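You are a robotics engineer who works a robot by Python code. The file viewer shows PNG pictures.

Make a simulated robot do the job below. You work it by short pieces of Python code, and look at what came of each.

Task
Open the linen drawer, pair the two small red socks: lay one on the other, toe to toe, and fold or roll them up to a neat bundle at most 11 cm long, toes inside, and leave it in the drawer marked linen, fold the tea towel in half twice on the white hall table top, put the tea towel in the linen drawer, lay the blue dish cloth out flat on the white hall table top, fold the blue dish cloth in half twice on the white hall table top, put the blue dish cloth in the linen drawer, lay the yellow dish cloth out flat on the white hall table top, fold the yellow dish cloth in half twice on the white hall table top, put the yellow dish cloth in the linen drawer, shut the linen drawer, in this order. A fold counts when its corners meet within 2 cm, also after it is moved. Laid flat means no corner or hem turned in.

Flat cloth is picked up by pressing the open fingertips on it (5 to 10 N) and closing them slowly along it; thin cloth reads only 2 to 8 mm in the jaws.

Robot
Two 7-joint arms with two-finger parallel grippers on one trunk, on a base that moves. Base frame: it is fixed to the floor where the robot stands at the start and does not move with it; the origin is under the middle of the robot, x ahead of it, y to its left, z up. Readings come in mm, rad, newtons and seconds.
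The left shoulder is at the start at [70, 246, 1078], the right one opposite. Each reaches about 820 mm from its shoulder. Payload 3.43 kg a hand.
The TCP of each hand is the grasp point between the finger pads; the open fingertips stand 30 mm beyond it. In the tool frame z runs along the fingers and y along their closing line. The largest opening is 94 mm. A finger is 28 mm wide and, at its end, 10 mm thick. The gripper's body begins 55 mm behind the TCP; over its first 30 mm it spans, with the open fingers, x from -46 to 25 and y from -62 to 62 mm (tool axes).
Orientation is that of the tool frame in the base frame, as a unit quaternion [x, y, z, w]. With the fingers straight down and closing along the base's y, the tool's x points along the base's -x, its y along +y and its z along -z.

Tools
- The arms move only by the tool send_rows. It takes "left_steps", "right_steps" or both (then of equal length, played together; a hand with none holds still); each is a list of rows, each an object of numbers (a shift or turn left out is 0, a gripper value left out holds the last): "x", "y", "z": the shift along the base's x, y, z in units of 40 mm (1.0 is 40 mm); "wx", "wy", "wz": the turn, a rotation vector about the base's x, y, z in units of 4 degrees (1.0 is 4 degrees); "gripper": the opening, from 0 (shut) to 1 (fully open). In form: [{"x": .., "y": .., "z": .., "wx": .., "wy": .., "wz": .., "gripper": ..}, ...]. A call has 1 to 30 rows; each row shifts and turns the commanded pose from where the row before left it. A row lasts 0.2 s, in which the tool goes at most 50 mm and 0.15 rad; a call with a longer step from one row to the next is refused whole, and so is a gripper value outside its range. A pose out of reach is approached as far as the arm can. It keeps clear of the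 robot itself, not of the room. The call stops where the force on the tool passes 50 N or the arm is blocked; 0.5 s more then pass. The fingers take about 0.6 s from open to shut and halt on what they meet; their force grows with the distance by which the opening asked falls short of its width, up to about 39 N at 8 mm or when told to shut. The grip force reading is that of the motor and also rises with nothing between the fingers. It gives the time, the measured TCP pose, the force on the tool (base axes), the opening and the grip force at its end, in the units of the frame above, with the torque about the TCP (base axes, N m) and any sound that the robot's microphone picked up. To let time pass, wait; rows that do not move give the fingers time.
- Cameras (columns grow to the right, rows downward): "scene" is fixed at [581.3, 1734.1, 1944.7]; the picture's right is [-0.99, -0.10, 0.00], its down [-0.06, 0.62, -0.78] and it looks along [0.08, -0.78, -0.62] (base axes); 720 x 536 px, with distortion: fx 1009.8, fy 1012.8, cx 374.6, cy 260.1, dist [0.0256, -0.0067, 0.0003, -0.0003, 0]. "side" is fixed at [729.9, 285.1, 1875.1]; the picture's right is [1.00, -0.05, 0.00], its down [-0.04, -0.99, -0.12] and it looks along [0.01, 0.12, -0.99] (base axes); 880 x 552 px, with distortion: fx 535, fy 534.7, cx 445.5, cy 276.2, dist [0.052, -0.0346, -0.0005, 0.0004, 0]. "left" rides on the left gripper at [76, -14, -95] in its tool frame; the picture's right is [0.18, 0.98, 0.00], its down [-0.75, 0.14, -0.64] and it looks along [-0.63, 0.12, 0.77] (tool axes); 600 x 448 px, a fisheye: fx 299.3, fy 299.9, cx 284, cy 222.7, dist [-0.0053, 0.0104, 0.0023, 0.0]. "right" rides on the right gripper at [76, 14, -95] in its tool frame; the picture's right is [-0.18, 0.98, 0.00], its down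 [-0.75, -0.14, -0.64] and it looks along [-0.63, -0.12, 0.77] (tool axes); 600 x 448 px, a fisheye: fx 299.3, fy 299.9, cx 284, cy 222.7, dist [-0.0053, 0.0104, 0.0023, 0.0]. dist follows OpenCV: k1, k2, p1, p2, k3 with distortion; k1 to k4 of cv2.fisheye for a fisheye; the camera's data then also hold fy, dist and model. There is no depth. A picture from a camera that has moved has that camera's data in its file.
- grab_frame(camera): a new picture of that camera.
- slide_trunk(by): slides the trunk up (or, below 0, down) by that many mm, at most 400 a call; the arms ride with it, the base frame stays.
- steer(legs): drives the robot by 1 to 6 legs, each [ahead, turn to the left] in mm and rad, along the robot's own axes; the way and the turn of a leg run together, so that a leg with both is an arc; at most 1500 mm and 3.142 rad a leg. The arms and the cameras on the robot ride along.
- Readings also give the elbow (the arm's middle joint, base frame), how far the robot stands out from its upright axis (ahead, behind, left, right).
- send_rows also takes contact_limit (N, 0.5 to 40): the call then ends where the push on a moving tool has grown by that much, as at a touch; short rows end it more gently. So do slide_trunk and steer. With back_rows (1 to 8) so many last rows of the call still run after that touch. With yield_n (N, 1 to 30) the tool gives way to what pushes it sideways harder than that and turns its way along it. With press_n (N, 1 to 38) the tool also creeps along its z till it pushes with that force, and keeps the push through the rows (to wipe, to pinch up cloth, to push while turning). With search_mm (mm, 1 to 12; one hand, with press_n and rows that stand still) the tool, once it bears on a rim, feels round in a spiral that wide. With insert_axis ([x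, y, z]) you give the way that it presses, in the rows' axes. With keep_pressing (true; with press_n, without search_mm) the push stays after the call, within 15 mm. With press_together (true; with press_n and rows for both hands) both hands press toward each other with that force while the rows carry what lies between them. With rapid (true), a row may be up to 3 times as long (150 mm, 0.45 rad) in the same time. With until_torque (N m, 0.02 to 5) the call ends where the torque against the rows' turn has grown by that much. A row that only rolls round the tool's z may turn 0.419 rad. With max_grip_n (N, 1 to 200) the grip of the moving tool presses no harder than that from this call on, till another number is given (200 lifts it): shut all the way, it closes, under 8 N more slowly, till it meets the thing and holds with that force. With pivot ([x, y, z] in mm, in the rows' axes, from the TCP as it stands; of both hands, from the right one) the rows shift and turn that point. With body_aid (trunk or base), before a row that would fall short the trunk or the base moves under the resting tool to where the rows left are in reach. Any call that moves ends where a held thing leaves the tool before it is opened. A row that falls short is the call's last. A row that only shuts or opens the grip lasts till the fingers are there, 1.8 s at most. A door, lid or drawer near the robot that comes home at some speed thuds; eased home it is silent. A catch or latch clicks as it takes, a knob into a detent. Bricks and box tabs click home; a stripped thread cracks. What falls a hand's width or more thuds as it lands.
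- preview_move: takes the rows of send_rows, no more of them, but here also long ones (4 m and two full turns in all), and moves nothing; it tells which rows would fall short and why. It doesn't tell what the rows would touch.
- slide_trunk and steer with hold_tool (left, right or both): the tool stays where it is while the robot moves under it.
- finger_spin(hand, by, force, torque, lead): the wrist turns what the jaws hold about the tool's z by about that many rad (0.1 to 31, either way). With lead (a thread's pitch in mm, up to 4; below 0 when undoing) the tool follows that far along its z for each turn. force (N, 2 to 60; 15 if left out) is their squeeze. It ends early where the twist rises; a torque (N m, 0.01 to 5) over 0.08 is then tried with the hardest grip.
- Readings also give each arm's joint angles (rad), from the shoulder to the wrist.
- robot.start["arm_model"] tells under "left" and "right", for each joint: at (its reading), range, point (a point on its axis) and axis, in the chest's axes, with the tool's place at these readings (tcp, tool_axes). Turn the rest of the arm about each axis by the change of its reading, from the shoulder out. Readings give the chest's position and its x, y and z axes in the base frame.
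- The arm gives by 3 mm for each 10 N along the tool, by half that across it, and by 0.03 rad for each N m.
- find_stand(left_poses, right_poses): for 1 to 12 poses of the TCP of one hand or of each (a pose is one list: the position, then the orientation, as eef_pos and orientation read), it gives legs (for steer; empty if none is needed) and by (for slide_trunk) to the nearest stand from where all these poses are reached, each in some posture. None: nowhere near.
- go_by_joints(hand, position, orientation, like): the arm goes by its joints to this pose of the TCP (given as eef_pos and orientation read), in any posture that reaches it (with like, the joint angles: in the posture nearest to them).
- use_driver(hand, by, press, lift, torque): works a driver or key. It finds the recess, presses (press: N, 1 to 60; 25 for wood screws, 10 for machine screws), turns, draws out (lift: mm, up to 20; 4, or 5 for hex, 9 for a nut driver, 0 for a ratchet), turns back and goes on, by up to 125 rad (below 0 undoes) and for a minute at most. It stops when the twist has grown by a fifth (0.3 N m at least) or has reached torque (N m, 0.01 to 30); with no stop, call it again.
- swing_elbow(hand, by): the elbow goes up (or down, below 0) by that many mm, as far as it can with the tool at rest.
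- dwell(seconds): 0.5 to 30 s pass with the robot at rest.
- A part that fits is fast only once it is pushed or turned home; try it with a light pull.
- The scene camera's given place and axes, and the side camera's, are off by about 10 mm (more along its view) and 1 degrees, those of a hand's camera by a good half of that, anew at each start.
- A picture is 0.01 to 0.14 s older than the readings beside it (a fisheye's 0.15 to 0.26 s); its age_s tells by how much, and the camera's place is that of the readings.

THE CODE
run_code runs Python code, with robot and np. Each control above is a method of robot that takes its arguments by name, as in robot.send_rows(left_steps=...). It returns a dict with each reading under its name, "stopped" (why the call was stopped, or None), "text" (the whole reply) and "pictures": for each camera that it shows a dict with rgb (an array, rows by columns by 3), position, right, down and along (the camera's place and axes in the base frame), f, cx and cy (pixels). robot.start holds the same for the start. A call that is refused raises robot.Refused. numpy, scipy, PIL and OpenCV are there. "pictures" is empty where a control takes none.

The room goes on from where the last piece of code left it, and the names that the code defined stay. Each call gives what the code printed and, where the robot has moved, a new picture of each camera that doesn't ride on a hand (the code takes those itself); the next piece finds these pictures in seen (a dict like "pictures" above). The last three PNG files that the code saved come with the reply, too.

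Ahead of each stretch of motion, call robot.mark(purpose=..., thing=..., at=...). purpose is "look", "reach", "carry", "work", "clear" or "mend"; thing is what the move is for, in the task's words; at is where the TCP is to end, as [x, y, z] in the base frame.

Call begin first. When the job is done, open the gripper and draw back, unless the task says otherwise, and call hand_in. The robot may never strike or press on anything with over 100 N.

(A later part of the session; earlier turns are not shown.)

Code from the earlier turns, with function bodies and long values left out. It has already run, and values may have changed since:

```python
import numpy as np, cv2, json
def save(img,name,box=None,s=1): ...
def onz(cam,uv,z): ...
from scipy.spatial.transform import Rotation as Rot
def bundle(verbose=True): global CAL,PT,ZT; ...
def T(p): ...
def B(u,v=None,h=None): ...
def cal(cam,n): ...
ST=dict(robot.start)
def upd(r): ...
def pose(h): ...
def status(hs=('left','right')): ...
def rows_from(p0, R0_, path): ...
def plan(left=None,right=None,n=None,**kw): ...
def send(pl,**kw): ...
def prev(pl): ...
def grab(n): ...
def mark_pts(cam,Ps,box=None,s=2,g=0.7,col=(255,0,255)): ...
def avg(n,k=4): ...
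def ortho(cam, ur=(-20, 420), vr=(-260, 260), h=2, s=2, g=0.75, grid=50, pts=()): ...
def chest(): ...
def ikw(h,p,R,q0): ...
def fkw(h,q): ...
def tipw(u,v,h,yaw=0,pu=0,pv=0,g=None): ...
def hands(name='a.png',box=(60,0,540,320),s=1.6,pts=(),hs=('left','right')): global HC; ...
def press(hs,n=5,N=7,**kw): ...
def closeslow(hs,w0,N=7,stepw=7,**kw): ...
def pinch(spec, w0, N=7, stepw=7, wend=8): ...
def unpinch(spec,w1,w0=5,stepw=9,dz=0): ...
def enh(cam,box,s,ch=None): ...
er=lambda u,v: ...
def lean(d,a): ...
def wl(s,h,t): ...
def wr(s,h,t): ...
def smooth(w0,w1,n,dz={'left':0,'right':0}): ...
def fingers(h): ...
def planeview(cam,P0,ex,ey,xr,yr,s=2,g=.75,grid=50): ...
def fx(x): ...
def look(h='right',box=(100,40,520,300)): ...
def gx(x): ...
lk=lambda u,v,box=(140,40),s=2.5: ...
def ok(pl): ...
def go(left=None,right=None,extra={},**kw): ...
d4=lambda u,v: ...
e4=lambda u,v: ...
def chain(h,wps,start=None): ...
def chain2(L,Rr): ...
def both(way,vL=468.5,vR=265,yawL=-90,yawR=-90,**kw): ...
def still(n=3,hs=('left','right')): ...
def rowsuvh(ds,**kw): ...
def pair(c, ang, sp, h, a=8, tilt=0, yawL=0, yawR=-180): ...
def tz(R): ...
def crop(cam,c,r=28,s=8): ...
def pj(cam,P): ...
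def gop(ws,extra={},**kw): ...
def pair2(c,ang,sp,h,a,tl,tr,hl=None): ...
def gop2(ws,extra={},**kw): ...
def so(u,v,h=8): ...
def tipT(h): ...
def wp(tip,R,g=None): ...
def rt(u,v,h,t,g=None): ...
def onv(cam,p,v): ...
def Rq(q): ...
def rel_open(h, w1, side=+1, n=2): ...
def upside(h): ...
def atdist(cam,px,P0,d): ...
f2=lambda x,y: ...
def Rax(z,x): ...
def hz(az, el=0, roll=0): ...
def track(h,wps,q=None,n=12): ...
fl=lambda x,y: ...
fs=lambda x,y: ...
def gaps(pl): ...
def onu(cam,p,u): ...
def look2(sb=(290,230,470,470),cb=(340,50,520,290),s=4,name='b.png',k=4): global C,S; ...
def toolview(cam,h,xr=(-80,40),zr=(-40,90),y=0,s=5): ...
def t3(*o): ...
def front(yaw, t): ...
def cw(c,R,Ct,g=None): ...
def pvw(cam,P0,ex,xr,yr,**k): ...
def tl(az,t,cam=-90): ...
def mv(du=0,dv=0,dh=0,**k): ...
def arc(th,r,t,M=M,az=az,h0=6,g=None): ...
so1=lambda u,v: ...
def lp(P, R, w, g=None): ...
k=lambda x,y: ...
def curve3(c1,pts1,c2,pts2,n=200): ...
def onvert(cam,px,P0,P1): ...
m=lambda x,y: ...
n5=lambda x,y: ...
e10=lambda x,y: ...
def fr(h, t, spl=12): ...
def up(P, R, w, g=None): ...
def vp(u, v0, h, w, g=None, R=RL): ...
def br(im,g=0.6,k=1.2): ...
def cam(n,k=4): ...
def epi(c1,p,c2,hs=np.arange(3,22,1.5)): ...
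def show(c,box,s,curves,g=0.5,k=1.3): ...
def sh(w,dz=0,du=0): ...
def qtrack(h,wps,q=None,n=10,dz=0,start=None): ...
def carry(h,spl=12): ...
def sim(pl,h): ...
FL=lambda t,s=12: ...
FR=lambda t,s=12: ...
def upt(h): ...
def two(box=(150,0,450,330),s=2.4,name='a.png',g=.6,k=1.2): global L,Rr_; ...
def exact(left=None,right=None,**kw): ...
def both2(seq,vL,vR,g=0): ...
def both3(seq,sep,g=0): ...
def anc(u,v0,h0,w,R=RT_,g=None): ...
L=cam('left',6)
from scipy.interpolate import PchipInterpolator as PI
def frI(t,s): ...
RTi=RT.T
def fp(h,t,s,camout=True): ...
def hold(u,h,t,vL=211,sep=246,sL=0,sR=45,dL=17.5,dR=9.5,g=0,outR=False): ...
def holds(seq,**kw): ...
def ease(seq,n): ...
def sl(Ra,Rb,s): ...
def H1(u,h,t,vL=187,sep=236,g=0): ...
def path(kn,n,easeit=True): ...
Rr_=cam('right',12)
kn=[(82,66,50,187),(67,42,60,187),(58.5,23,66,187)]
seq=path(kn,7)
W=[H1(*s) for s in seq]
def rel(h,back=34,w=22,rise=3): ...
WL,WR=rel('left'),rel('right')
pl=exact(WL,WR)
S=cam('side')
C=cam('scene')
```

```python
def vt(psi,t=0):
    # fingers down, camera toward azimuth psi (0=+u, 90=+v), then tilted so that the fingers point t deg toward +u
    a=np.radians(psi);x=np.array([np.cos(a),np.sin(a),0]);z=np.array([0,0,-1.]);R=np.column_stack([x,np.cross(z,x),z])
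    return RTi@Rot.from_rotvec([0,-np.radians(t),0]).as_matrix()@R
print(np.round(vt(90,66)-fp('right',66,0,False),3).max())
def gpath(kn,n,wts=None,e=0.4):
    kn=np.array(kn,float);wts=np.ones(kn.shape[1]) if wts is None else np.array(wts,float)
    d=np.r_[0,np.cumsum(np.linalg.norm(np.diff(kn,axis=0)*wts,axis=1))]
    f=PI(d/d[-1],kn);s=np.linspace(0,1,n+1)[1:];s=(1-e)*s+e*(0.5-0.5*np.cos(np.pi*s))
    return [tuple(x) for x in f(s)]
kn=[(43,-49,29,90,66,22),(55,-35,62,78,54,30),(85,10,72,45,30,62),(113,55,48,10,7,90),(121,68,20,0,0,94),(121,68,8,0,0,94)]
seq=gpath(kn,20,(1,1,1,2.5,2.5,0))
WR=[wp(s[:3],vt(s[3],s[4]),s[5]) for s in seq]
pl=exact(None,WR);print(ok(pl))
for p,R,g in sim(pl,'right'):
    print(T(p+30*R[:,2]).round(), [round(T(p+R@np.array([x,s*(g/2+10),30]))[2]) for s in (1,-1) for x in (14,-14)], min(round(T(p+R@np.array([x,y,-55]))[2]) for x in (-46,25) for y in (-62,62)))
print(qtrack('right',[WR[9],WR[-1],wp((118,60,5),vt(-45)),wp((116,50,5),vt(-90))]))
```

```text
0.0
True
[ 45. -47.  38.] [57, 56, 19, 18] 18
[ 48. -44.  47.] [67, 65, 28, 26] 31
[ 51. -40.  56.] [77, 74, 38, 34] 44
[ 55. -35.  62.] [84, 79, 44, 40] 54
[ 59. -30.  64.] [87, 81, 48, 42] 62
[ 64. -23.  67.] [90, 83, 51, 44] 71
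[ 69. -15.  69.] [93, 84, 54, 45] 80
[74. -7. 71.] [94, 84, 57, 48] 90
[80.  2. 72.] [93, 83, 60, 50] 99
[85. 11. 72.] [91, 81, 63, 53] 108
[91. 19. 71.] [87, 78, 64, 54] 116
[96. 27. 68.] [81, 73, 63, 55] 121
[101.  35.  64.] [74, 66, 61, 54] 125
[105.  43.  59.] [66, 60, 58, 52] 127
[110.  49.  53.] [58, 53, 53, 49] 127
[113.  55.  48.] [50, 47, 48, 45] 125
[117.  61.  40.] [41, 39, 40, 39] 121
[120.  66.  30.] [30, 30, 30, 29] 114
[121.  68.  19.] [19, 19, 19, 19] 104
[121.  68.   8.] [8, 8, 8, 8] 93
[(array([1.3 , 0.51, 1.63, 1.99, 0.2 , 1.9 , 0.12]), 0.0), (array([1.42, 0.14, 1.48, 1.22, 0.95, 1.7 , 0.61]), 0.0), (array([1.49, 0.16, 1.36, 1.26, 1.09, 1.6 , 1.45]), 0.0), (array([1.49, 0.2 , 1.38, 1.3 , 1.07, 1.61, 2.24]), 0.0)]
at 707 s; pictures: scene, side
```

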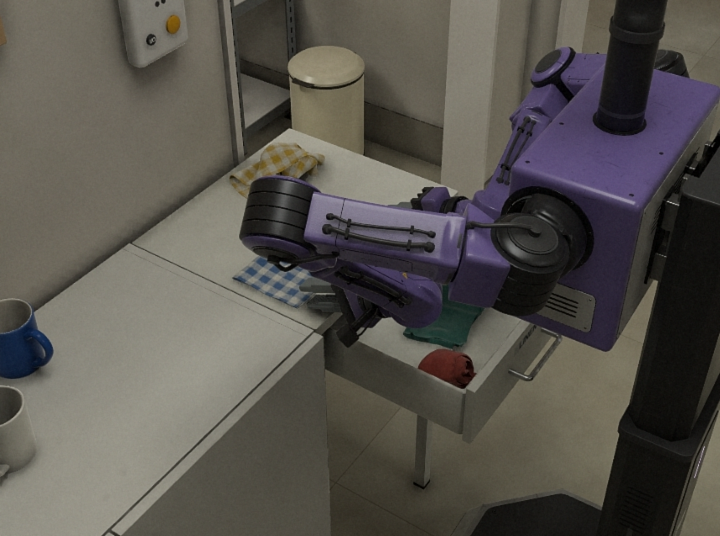

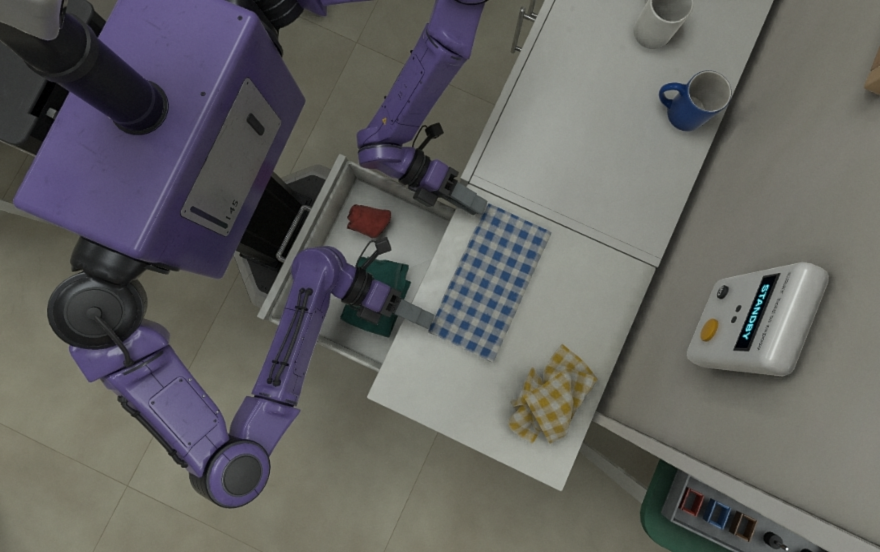

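```python
robot.mark(purpose='reach',thing='blue dish cloth',at=list(map(float,WR[-1][0])))
r=send(pl);status()
r=upd(robot.send_rows(right_steps=[{}]*5,press_n=7));status();print(r['text'][:900])
print(np.round(fingers('right'),1))
two((0,0,600,448),1.3,'c.png')
```

```text
left tcp [ 16.4 187.6  40.8] tip [ 43.8 187.6  28.4] z [ 0.91 -0.   -0.41] x [0. 1. 0.] F [ 2.2 -0.1  1. ] w 22.0 g 0.1 q [ 1.81  0.47  0.53  2.34 -2.57 -1.85  1.45]
right tcp [120.8  68.5  38. ] tip [120.6  68.3   8. ] z [-0.   -0.01 -1.  ] x [ 1.   -0.01 -0.  ] F [-0.4  0.1  0.1] w 92.5 g 0.1 q [0.98 0.03 2.13 1.21 0.01 2.23 0.17]
t 711.4 stopped None chest [-413.   28.  329.]
left tcp [ 15.9 187.4  40.9] tip [ 43.3 187.4  28.6] z [ 0.91  0.   -0.41] x [0. 1. 0.] F [ 2.6 -0.6  0.6] w 22.0 g 0.0 q [ 1.81  0.47  0.53  2.34 -2.58 -1.85  1.45]
right tcp [120.8  68.5  34.8] tip [120.7  68.3   4.8] z [-0. -0. -1.] x [ 1.   -0.01 -0.  ] F [ 0.  -0.7  7.8] w 92.5 g 0.0 q [0.97 0.03 2.14 1.21 0.01 2.22 0.17]
t 712.6 stopped None chest [-414.   28.  329.]
time: 712.6
left_eef_pos: [782.8, 536.7, 887.8]
left_orientation: [0.718, 0.436, 0.283, 0.464]
left_wrist_force: [2.0, -1.7, 0.6]
left_mean force: [1.88, -1.38, 0.86]
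left_torque: [0.23, 0.24, -0.02]
left_grip_width: 22.0
left_grasp_force: 0.0
left_joint angles: [1.812, 0.468, 0.531, 2.34, -2.576, -1.848, 1.449]
left_elbow: [785.0, 779.0, 1215.0]
right_eef_pos: [821.3, 382.9, 881.7]
right_orientation: [0.971, -0.239, -0.001, 0.002]
right_wrist_force: [-0.3, -0.6, 7.8]
right_mean force: [-0.28, -0.29, 4.56]
right_torque: [-0.06, -0.02, 0.01]
right_grip_width: 92.5
right_grasp_force: 0.0
right_joint angles: [0.969, 0.028, 2.136, 1.208, 0.014, 2.218, 0.171]
right_elbow: [518.0, 249.0, 1025.0]
right joints allow a turn about the tool's z of: [3.142, -3.665]
trunk travel left (down, up): [-756.0, 84.0]
robot x, y, heading: [322.4, 590.1, -0.439]
stands out: [640.0, 270.0, 440.0, 310.0]
chest 
[[120.5  17.1   5. ]
 [121.  119.6   4.5]]
at 713 s; pictures: scene, side, c.png
```

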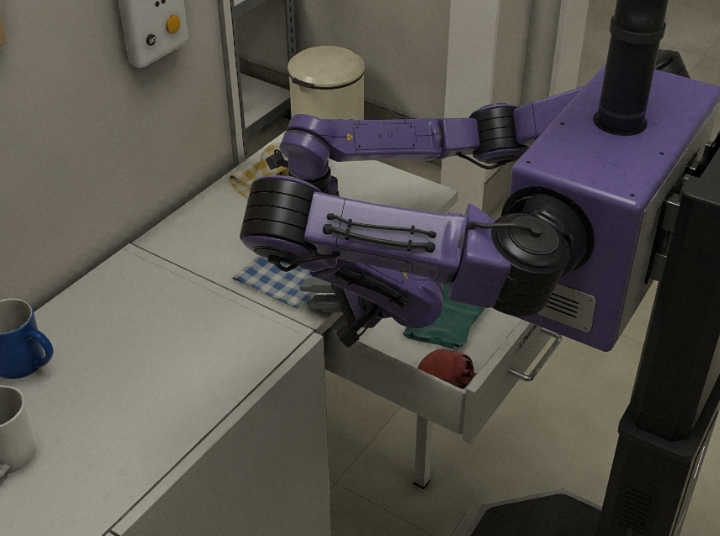

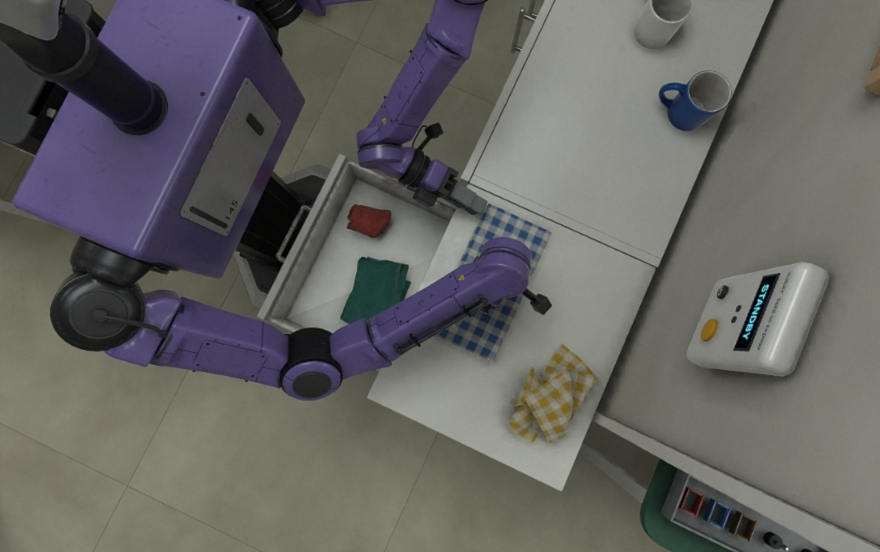

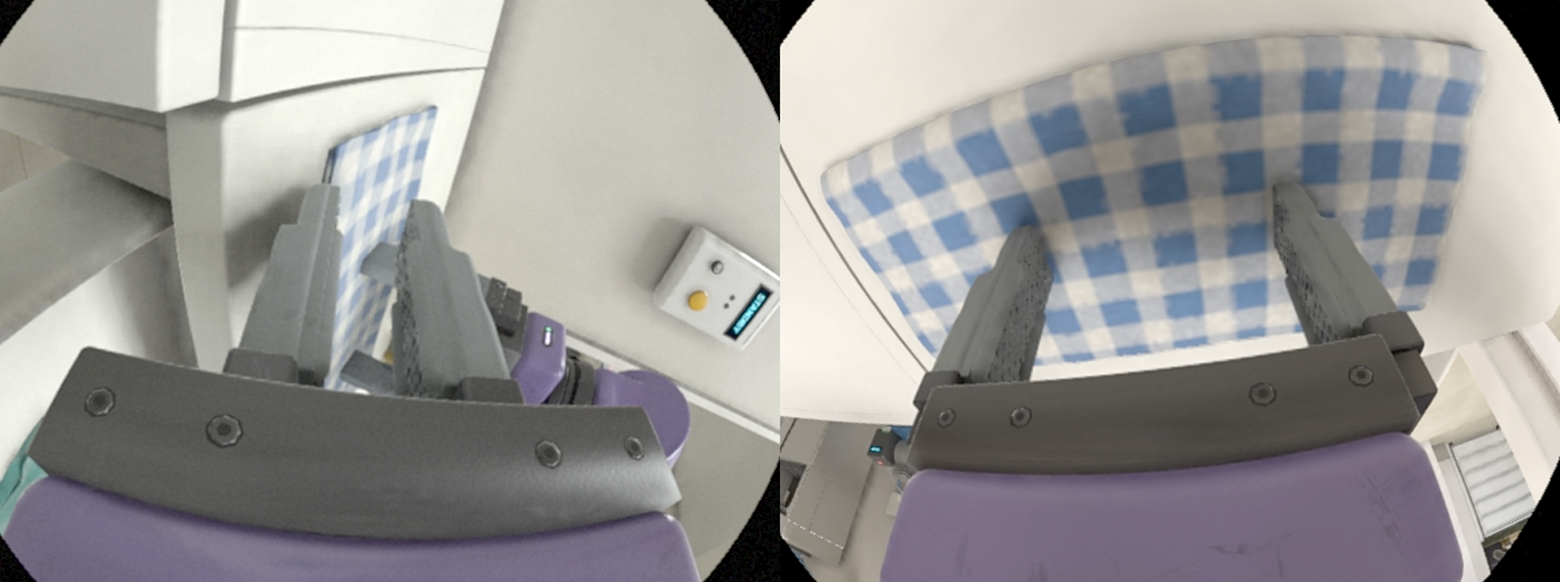

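```python
def rotrows(seq,start):
    # seq of (u,v,psi); rows in the plane only
    rows=[];p=start
    for s in seq:
        rows.append(mv(s[0]-p[0],s[1]-p[1],0,wz=float((s[2]-p[2])/4)));p=s
    return rows
full=gpath([(120.7,68.3,0),(124,66,-30),(126,61,-62),(117.5,52,-90)],24,(1,1,2.5),e=0.3)
robot.mark(purpose='work',thing='blue dish cloth',at=list(map(float,B(117.5,52,35))))
r=upd(robot.send_rows(right_steps=rotrows(full[:9],(120.7,68.3,0)),press_n=7));status();print(full[8],ST['right_torque'])
S=cam('side')
save(ortho(S,(-60,330),(-160,260),3,2.2),'b.png')
two((0,0,600,448),1.3,'c.png')
```

```text
left tcp [ 15.9 187.5  41. ] tip [ 43.3 187.5  28.7] z [ 0.91  0.   -0.41] x [0. 1. 0.] F [ 2.4 -0.7  0.7] w 22.0 g 0.0 q [ 1.81  0.47  0.53  2.34 -2.57 -1.85  1.45]
right tcp [124.2  66.4  34.8] tip [124.2  66.3   4.8] z [-0. -0. -1.] x [ 0.85 -0.53  0.  ] F [-0.4  0.6  6.8] w 92.5 g 0.0 q [ 0.92 -0.    2.22  1.2  -0.11  2.27  0.64]
t 714.9 stopped None chest [-414.   28.  329.]
(np.float64(124.17185023287784), np.float64(65.77669820087945), np.float64(-32.10783564239009)) [-0.13, -0.01, 0.12]
at 715 s; pictures: scene, side, b.png, c.png
```

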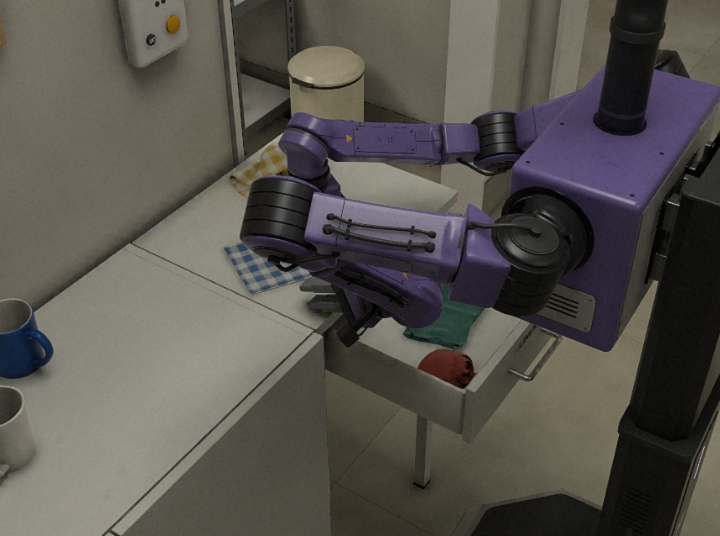

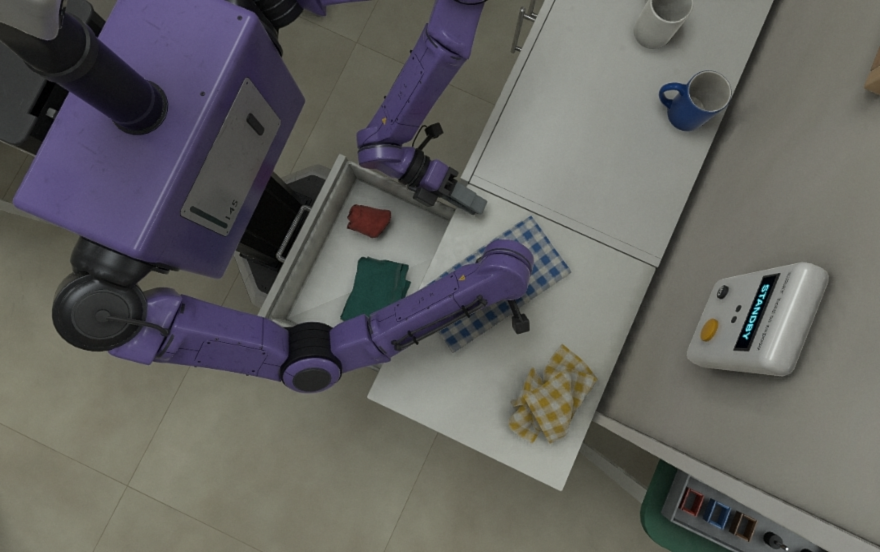

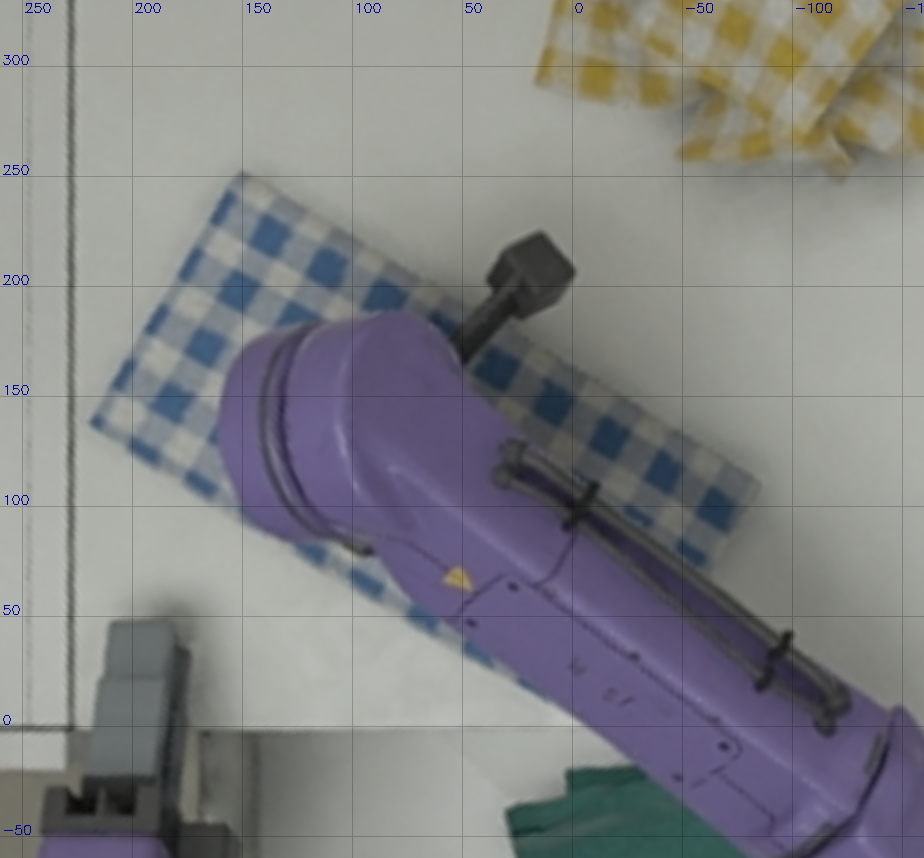

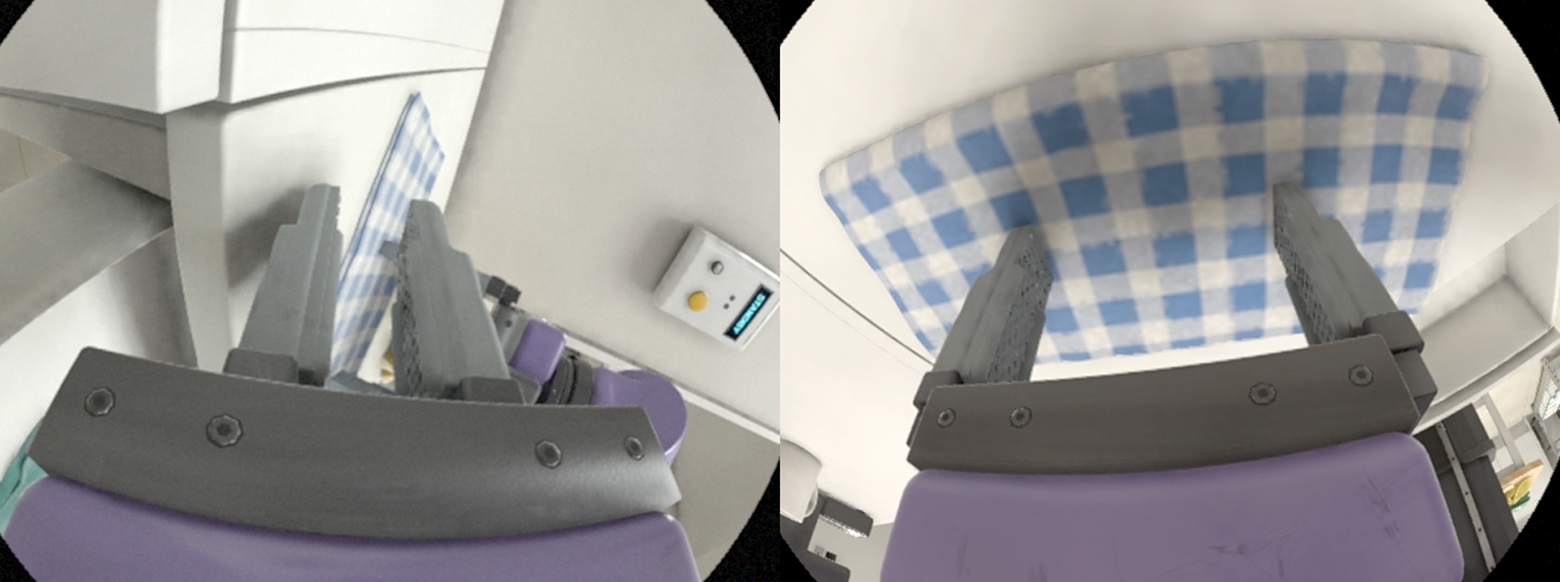

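```python
seq=[(a,b,c-(i+1)/15*1.0) for i,(a,b,c) in enumerate(full[9:])]
r=upd(robot.send_rows(right_steps=rotrows(seq,full[8]),press_n=7));status();print(ST['right_torque'])
S=cam('side');C=cam('scene')
save(C['rgb'],'a.png',box=(150,120,450,360),s=3.5)
save(ortho(S,(-60,330),(-160,260),3,2.2),'b.png')
two((0,0,600,448),1.3,'c.png')
```

```text
left tcp [ 16.  187.5  41. ] tip [ 43.4 187.5  28.7] z [ 0.91  0.   -0.41] x [0. 1. 0.] F [ 2.4 -0.7  0.7] w 22.0 g 0.0 q [ 1.81  0.47  0.53  2.34 -2.57 -1.85  1.45]
right tcp [117.6  52.5  34.8] tip [117.6  52.5   4.8] z [ 0.  0. -1.] x [-0.02 -1.   -0.  ] F [1.3 0.5 7.3] w 92.5 g 0.0 q [ 0.81 -0.02  2.36  1.28 -0.37  2.41  1.51]
t 718.4 stopped None chest [-414.   28.  329.]
[-0.04, 0.15, 0.09]
at 718 s; pictures: scene, side, a.png, b.png, c.png
```

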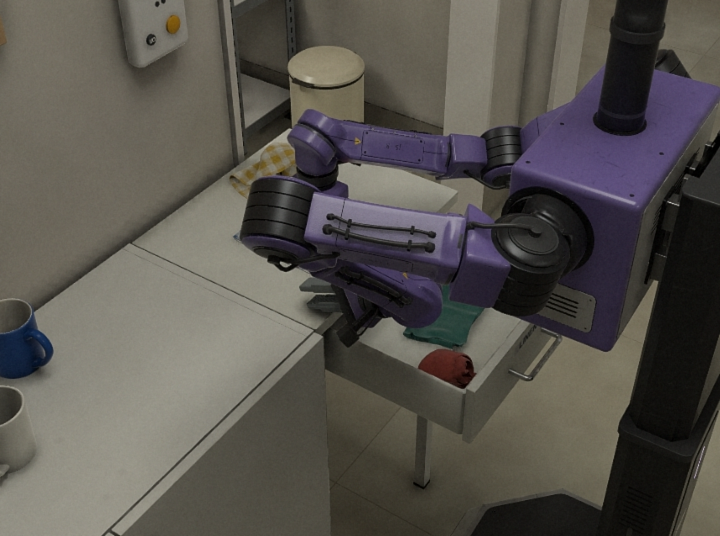

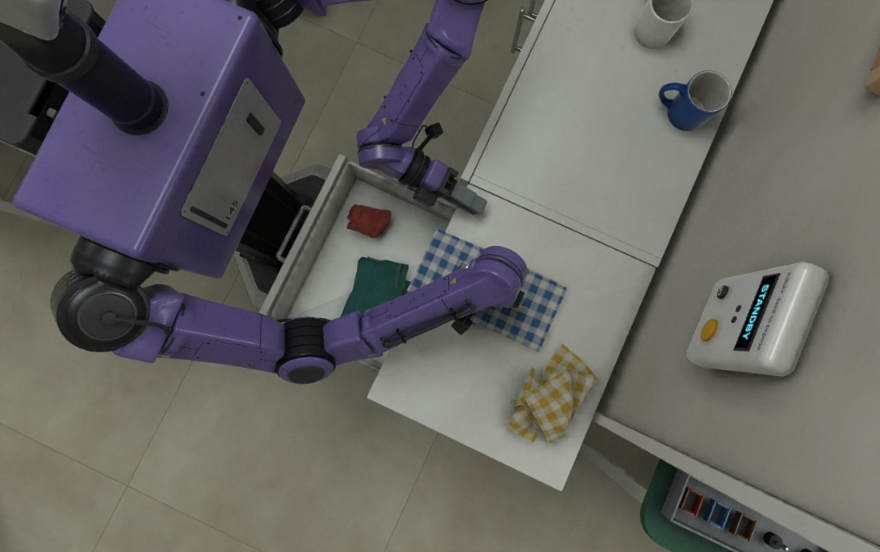

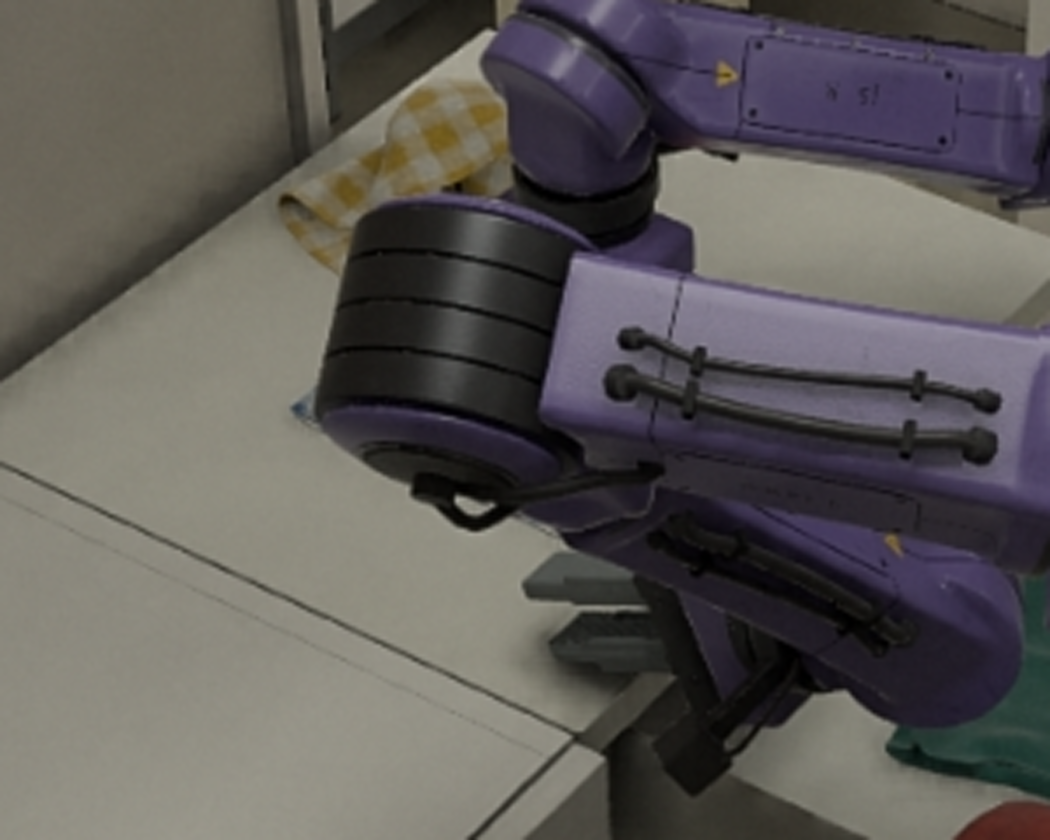

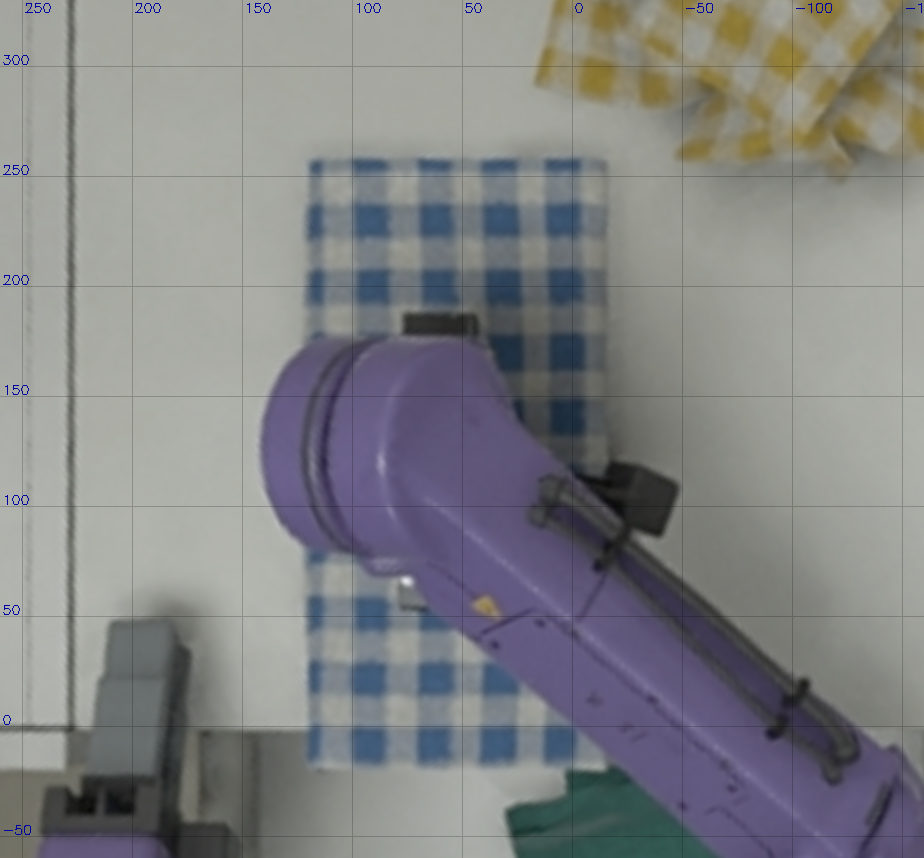

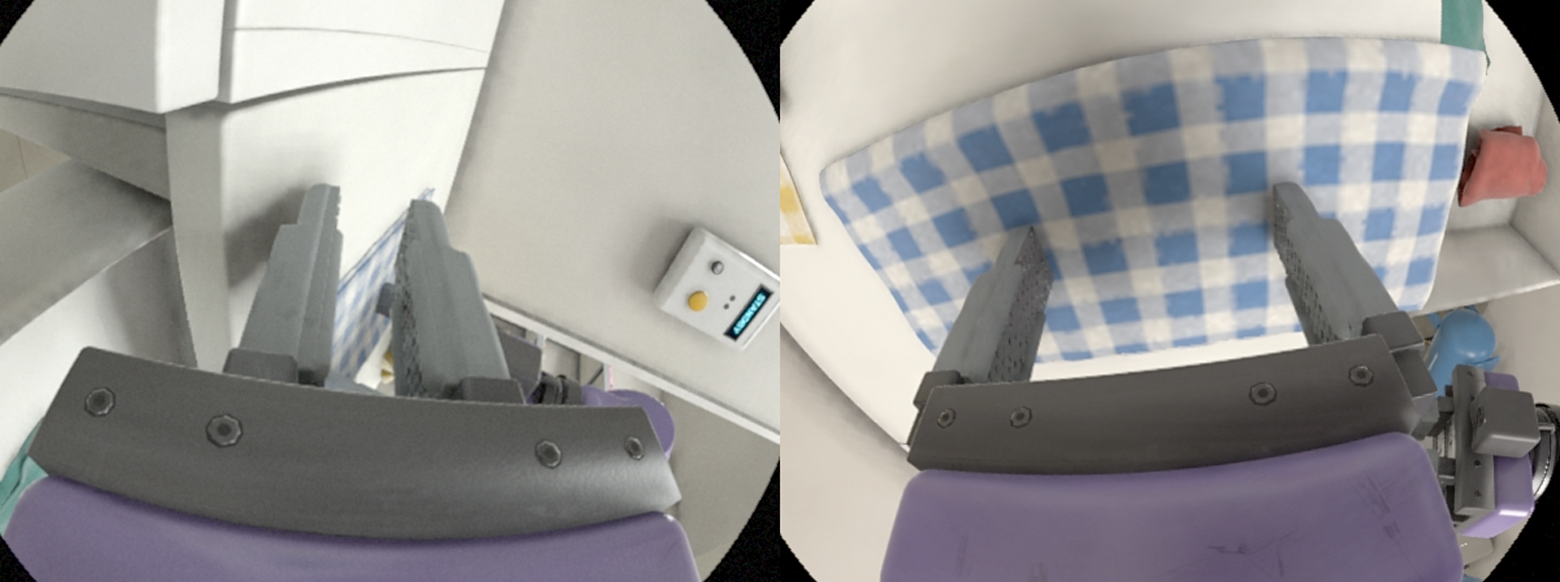

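```python
kR=[(117.6,52.5,4.8,0,0,92),(113,50,32,5,1,84),(62,27,56,35,6,46),(0,6,48,60,10,30),(-28,2,30,70,11.5,30),(-34,1,14,75,12,30),(-30,1,4.5,76,12,30)]
kL=[(43.4,187.5,28.7,66,0,22),(12,172,39,68,3,26),(-24,140,35,72,8,30),(-34,110,16,75,11.5,30),(-30,101,4.5,76,12,30)]
n=21
sR_=gpath(kR,n,(1,1,1,2.6,2,0));sL_=gpath(kL,n,(1,1,1,2.6,2,0))
WR=[wp(s[:3],fp('right',s[3],s[4]),s[5]) for s in sR_];WL=[wp(s[:3],fp('left',s[3],s[4]),s[5]) for s in sL_]
pl=exact(WL,WR);print(ok(pl));print(gaps(pl))
def H2(u,h,t,vL=101,sep=100,g=0,s=12,d=14): return hold(u,h,t,vL=vL,sep=sep,sL=s,sR=s,dL=d,dR=d,g=g,outR=True)
seq=[(-20,8,76),(-14,30,62),(0,75,42),(12,135,22),(5,200,8),(-30,248,0),(-65,260,0),(0,256,0),(100,224,0),(200,152,5),(240,134,10),(170,130,12),(96,97,36),(72,66,50),(48,25,66)]
W=[H2(*s) for s in seq]
print(chain2([WL[7],WL[14],WL[-1]]+[a for a,b in W],[WR[7],WR[14],WR[-1]]+[b for a,b in W]))
for q in qtrack('right',[WR[7],WR[14],WR[-1]]+[b for a,b in W]): print(q)
```

```text
True
[157. 157. 157. 158. 158. 157. 156. 154. 152. 149. 145. 140. 135. 129. 122. 115. 108. 103.  99.  96.  94.]
every row is in reach
(array([1.09, 0.47, 1.79, 1.97, 0.1 , 1.91, 2.36]), 0.0)
(array([ 0.55,  0.67,  1.71,  2.37, -0.97,  1.82,  2.44]), 0.0)
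(array([ 0.31,  0.7 ,  1.61,  2.21, -1.47,  1.59,  2.72]), 0.0)
(array([ 0.37,  0.7 ,  1.63,  2.18, -1.39,  1.55,  2.74]), 0.0)
(array([ 0.34,  0.7 ,  1.82,  2.33, -1.01,  1.59,  2.5 ]), 0.0)
(array([ 0.63,  0.66,  1.96,  2.4 , -0.42,  1.9 ,  2.28]), 0.0)
(array([1.12, 0.67, 1.95, 2.26, 0.34, 1.97, 2.35]), 0.0)
(array([1.56, 0.69, 1.79, 2.11, 0.97, 1.86, 2.42]), 0.0)
(array([1.89, 0.7 , 1.62, 2.08, 1.39, 1.76, 2.47]), 0.0)
(array([2.04, 0.72, 1.55, 2.17, 1.53, 1.68, 2.56]), 0.0)
(array([2.03, 0.66, 1.46, 1.97, 1.52, 1.67, 2.39]), 0.0)
(array([1.95, 0.53, 1.37, 1.61, 1.5 , 1.64, 2.15]), 0.0)
(array([1.78, 0.36, 1.32, 1.22, 1.46, 1.49, 1.98]), 0.0)
(array([1.71, 0.29, 1.32, 1.08, 1.42, 1.41, 1.94]), 0.0)
(array([1.75, 0.49, 1.34, 1.52, 1.28, 1.35, 2.23]), 0.0)
(array([1.3 , 0.7 , 1.63, 2.1 , 0.29, 1.52, 2.58]), 0.0)
(array([ 0.79,  0.69,  1.85,  2.22, -0.35,  1.61,  2.46]), 0.0)
(array([ 0.42,  0.67,  1.87,  2.18, -0.91,  1.42,  2.58]), 0.0)
at 718 s; pictures: scene, side
```

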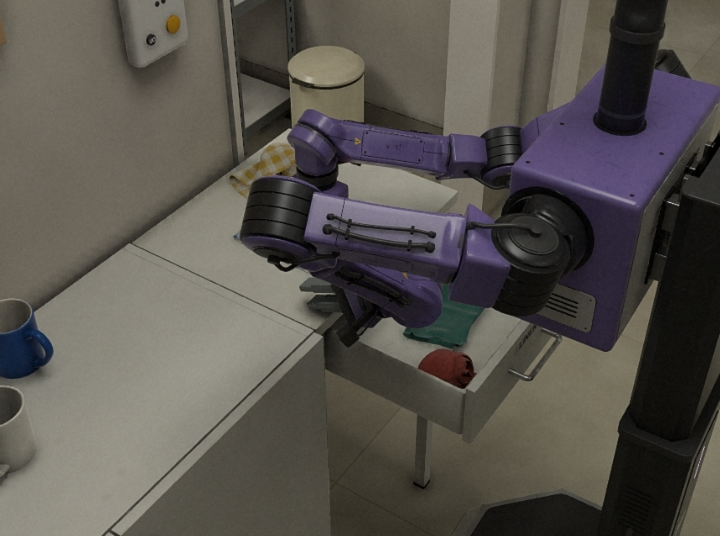

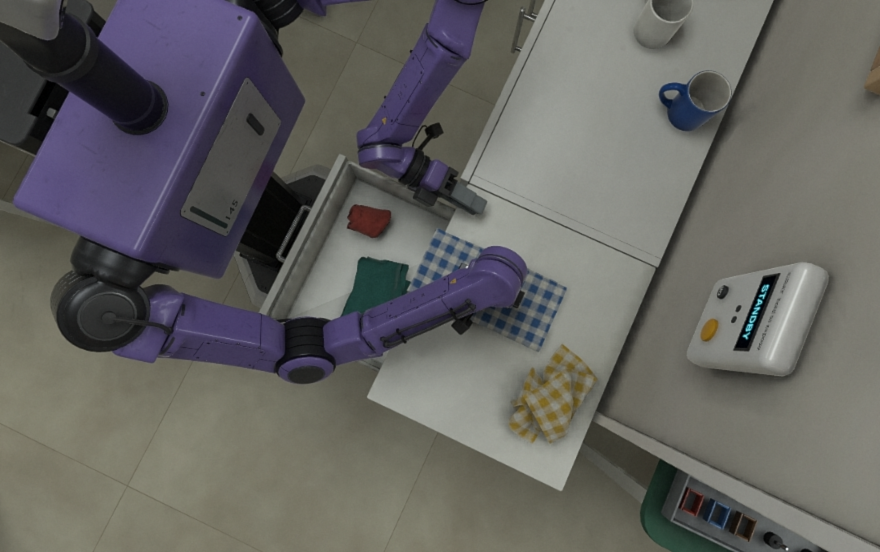

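```python
robot.mark(purpose='reach',thing='blue dish cloth',at=list(map(float,WR[-1][0])))
r=send(pl);status()
S=cam('side')
save(ortho(S,(-100,300),(-100,200),3,2.6),'b.png')
two((150,0,450,300),2.5,'c.png')
print(upt('left'),upt('right'))
```

```text
left tcp [-58.4 107.1  11. ] tip [-30.  100.9   3.9] z [ 0.95 -0.21 -0.24] x [ 0.2   0.98 -0.05] F [1.9 0.2 0.6] w 28.1 g 0.1 q [ 1.48  0.22  0.55  2.26 -2.58 -2.36  1.75]
right tcp [-58.5  -5.9   7.9] tip [-30.    0.3   0.7] z [ 0.95  0.21 -0.24] x [ 0.2  -0.98 -0.05] F [ 0.2 -3.4  3.8] w 29.5 g 0.0 q [ 0.08  0.68  1.82  2.2  -1.48  1.41  2.71]
t 723.2 stopped None chest [-413.   28.  329.]
(array([-26.57, 100.89,  17.54]), array([-33.33, 100.94,  -9.74])) (array([-26.42,   0.3 ,  14.98]), array([-33.67,   0.38, -13.62]))
at 723 s; pictures: scene, side, b.png, c.png
```

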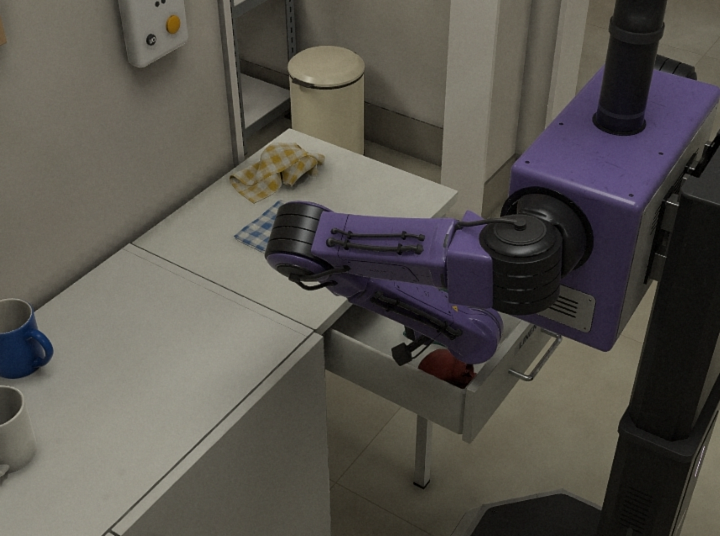

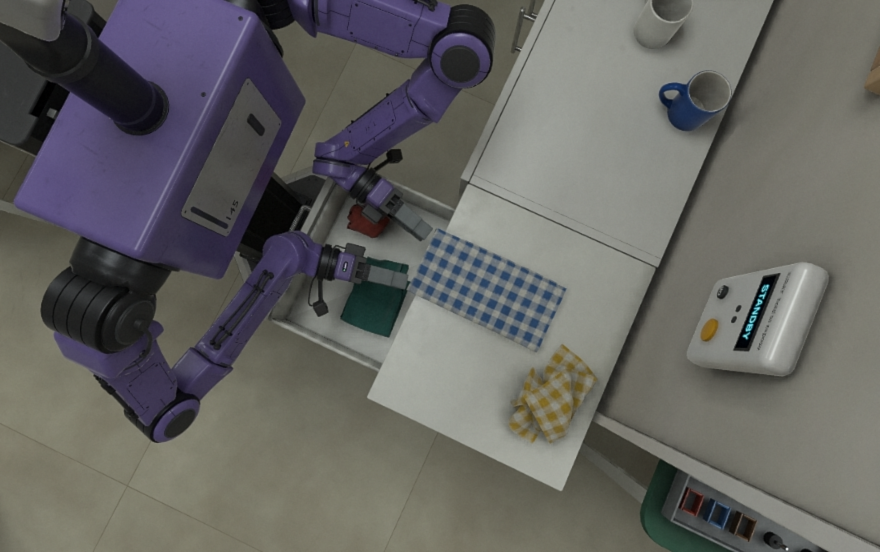

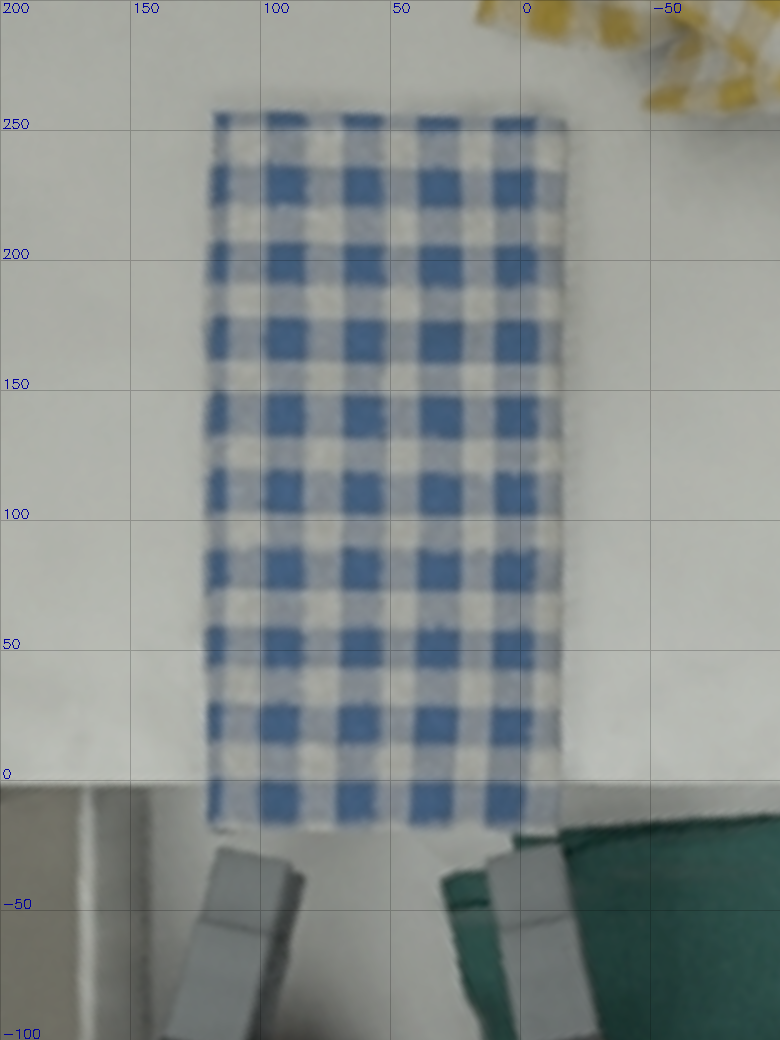

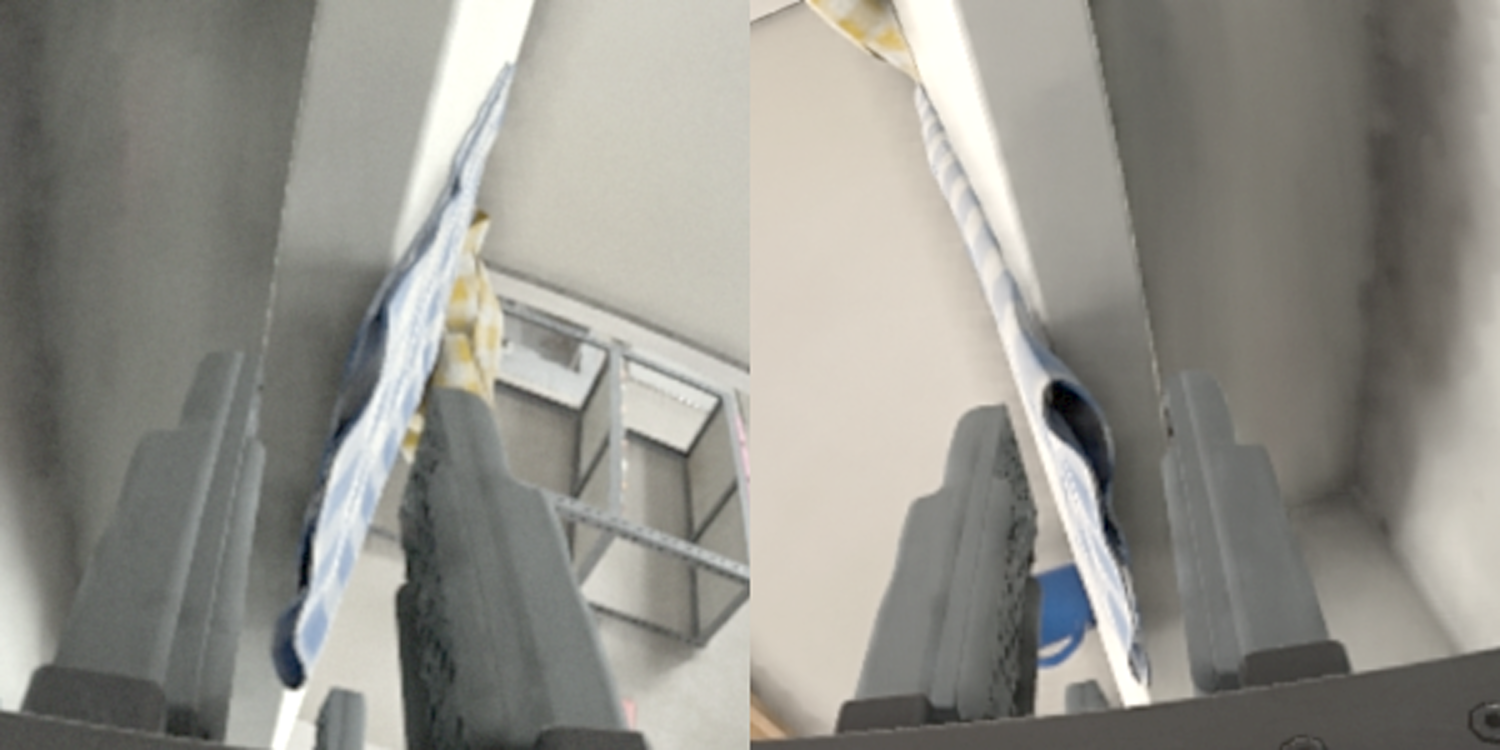

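```python
seq=[(-24,4,30),(-15,3.8,30),(-9,3.8,28),(-6.5,3.8,22),(-6,3.8,15),(-6,3.8,9),(-6,3.8,4),(-6,3.8,0),(-6,3.8,0),(-6,3.8,0)]
WL=[wp((u,101,h),fp('left',76,12),g) for u,h,g in seq];WR=[wp((u,2,h),fp('right',76,12),g) for u,h,g in seq]
pl=exact(WL,WR)
if ok(pl):
    robot.mark(purpose='reach',thing='blue dish cloth',at=list(map(float,WR[-1][0])))
    r=send(pl)
status()
S=cam('side')
save(ortho(S,(-100,300),(-100,200),3,2.6),'b.png')
two((150,0,450,300),2.5,'c.png')
```

```text
left tcp [-34.4 107.   13. ] tip [ -5.8 100.7   6.2] z [ 0.95 -0.21 -0.23] x [ 0.2   0.98 -0.05] F [3.5 0.7 6.4] w 2.9 g 39.0 q [ 1.56  0.16  0.52  2.22 -2.56 -2.27  1.77]
right tcp [-34.6  -4.   12. ] tip [-6.1  2.2  4.9] z [ 0.95  0.21 -0.24] x [ 0.2  -0.98 -0.05] F [ 0.6 -2.9  6.5] w 2.5 g 39.0 q [ 0.14  0.66  1.85  2.18 -1.41  1.39  2.71]
t 731.3 stopped None chest [-414.   28.  330.]
at 731 s; pictures: scene, side, b.png, c.png
```

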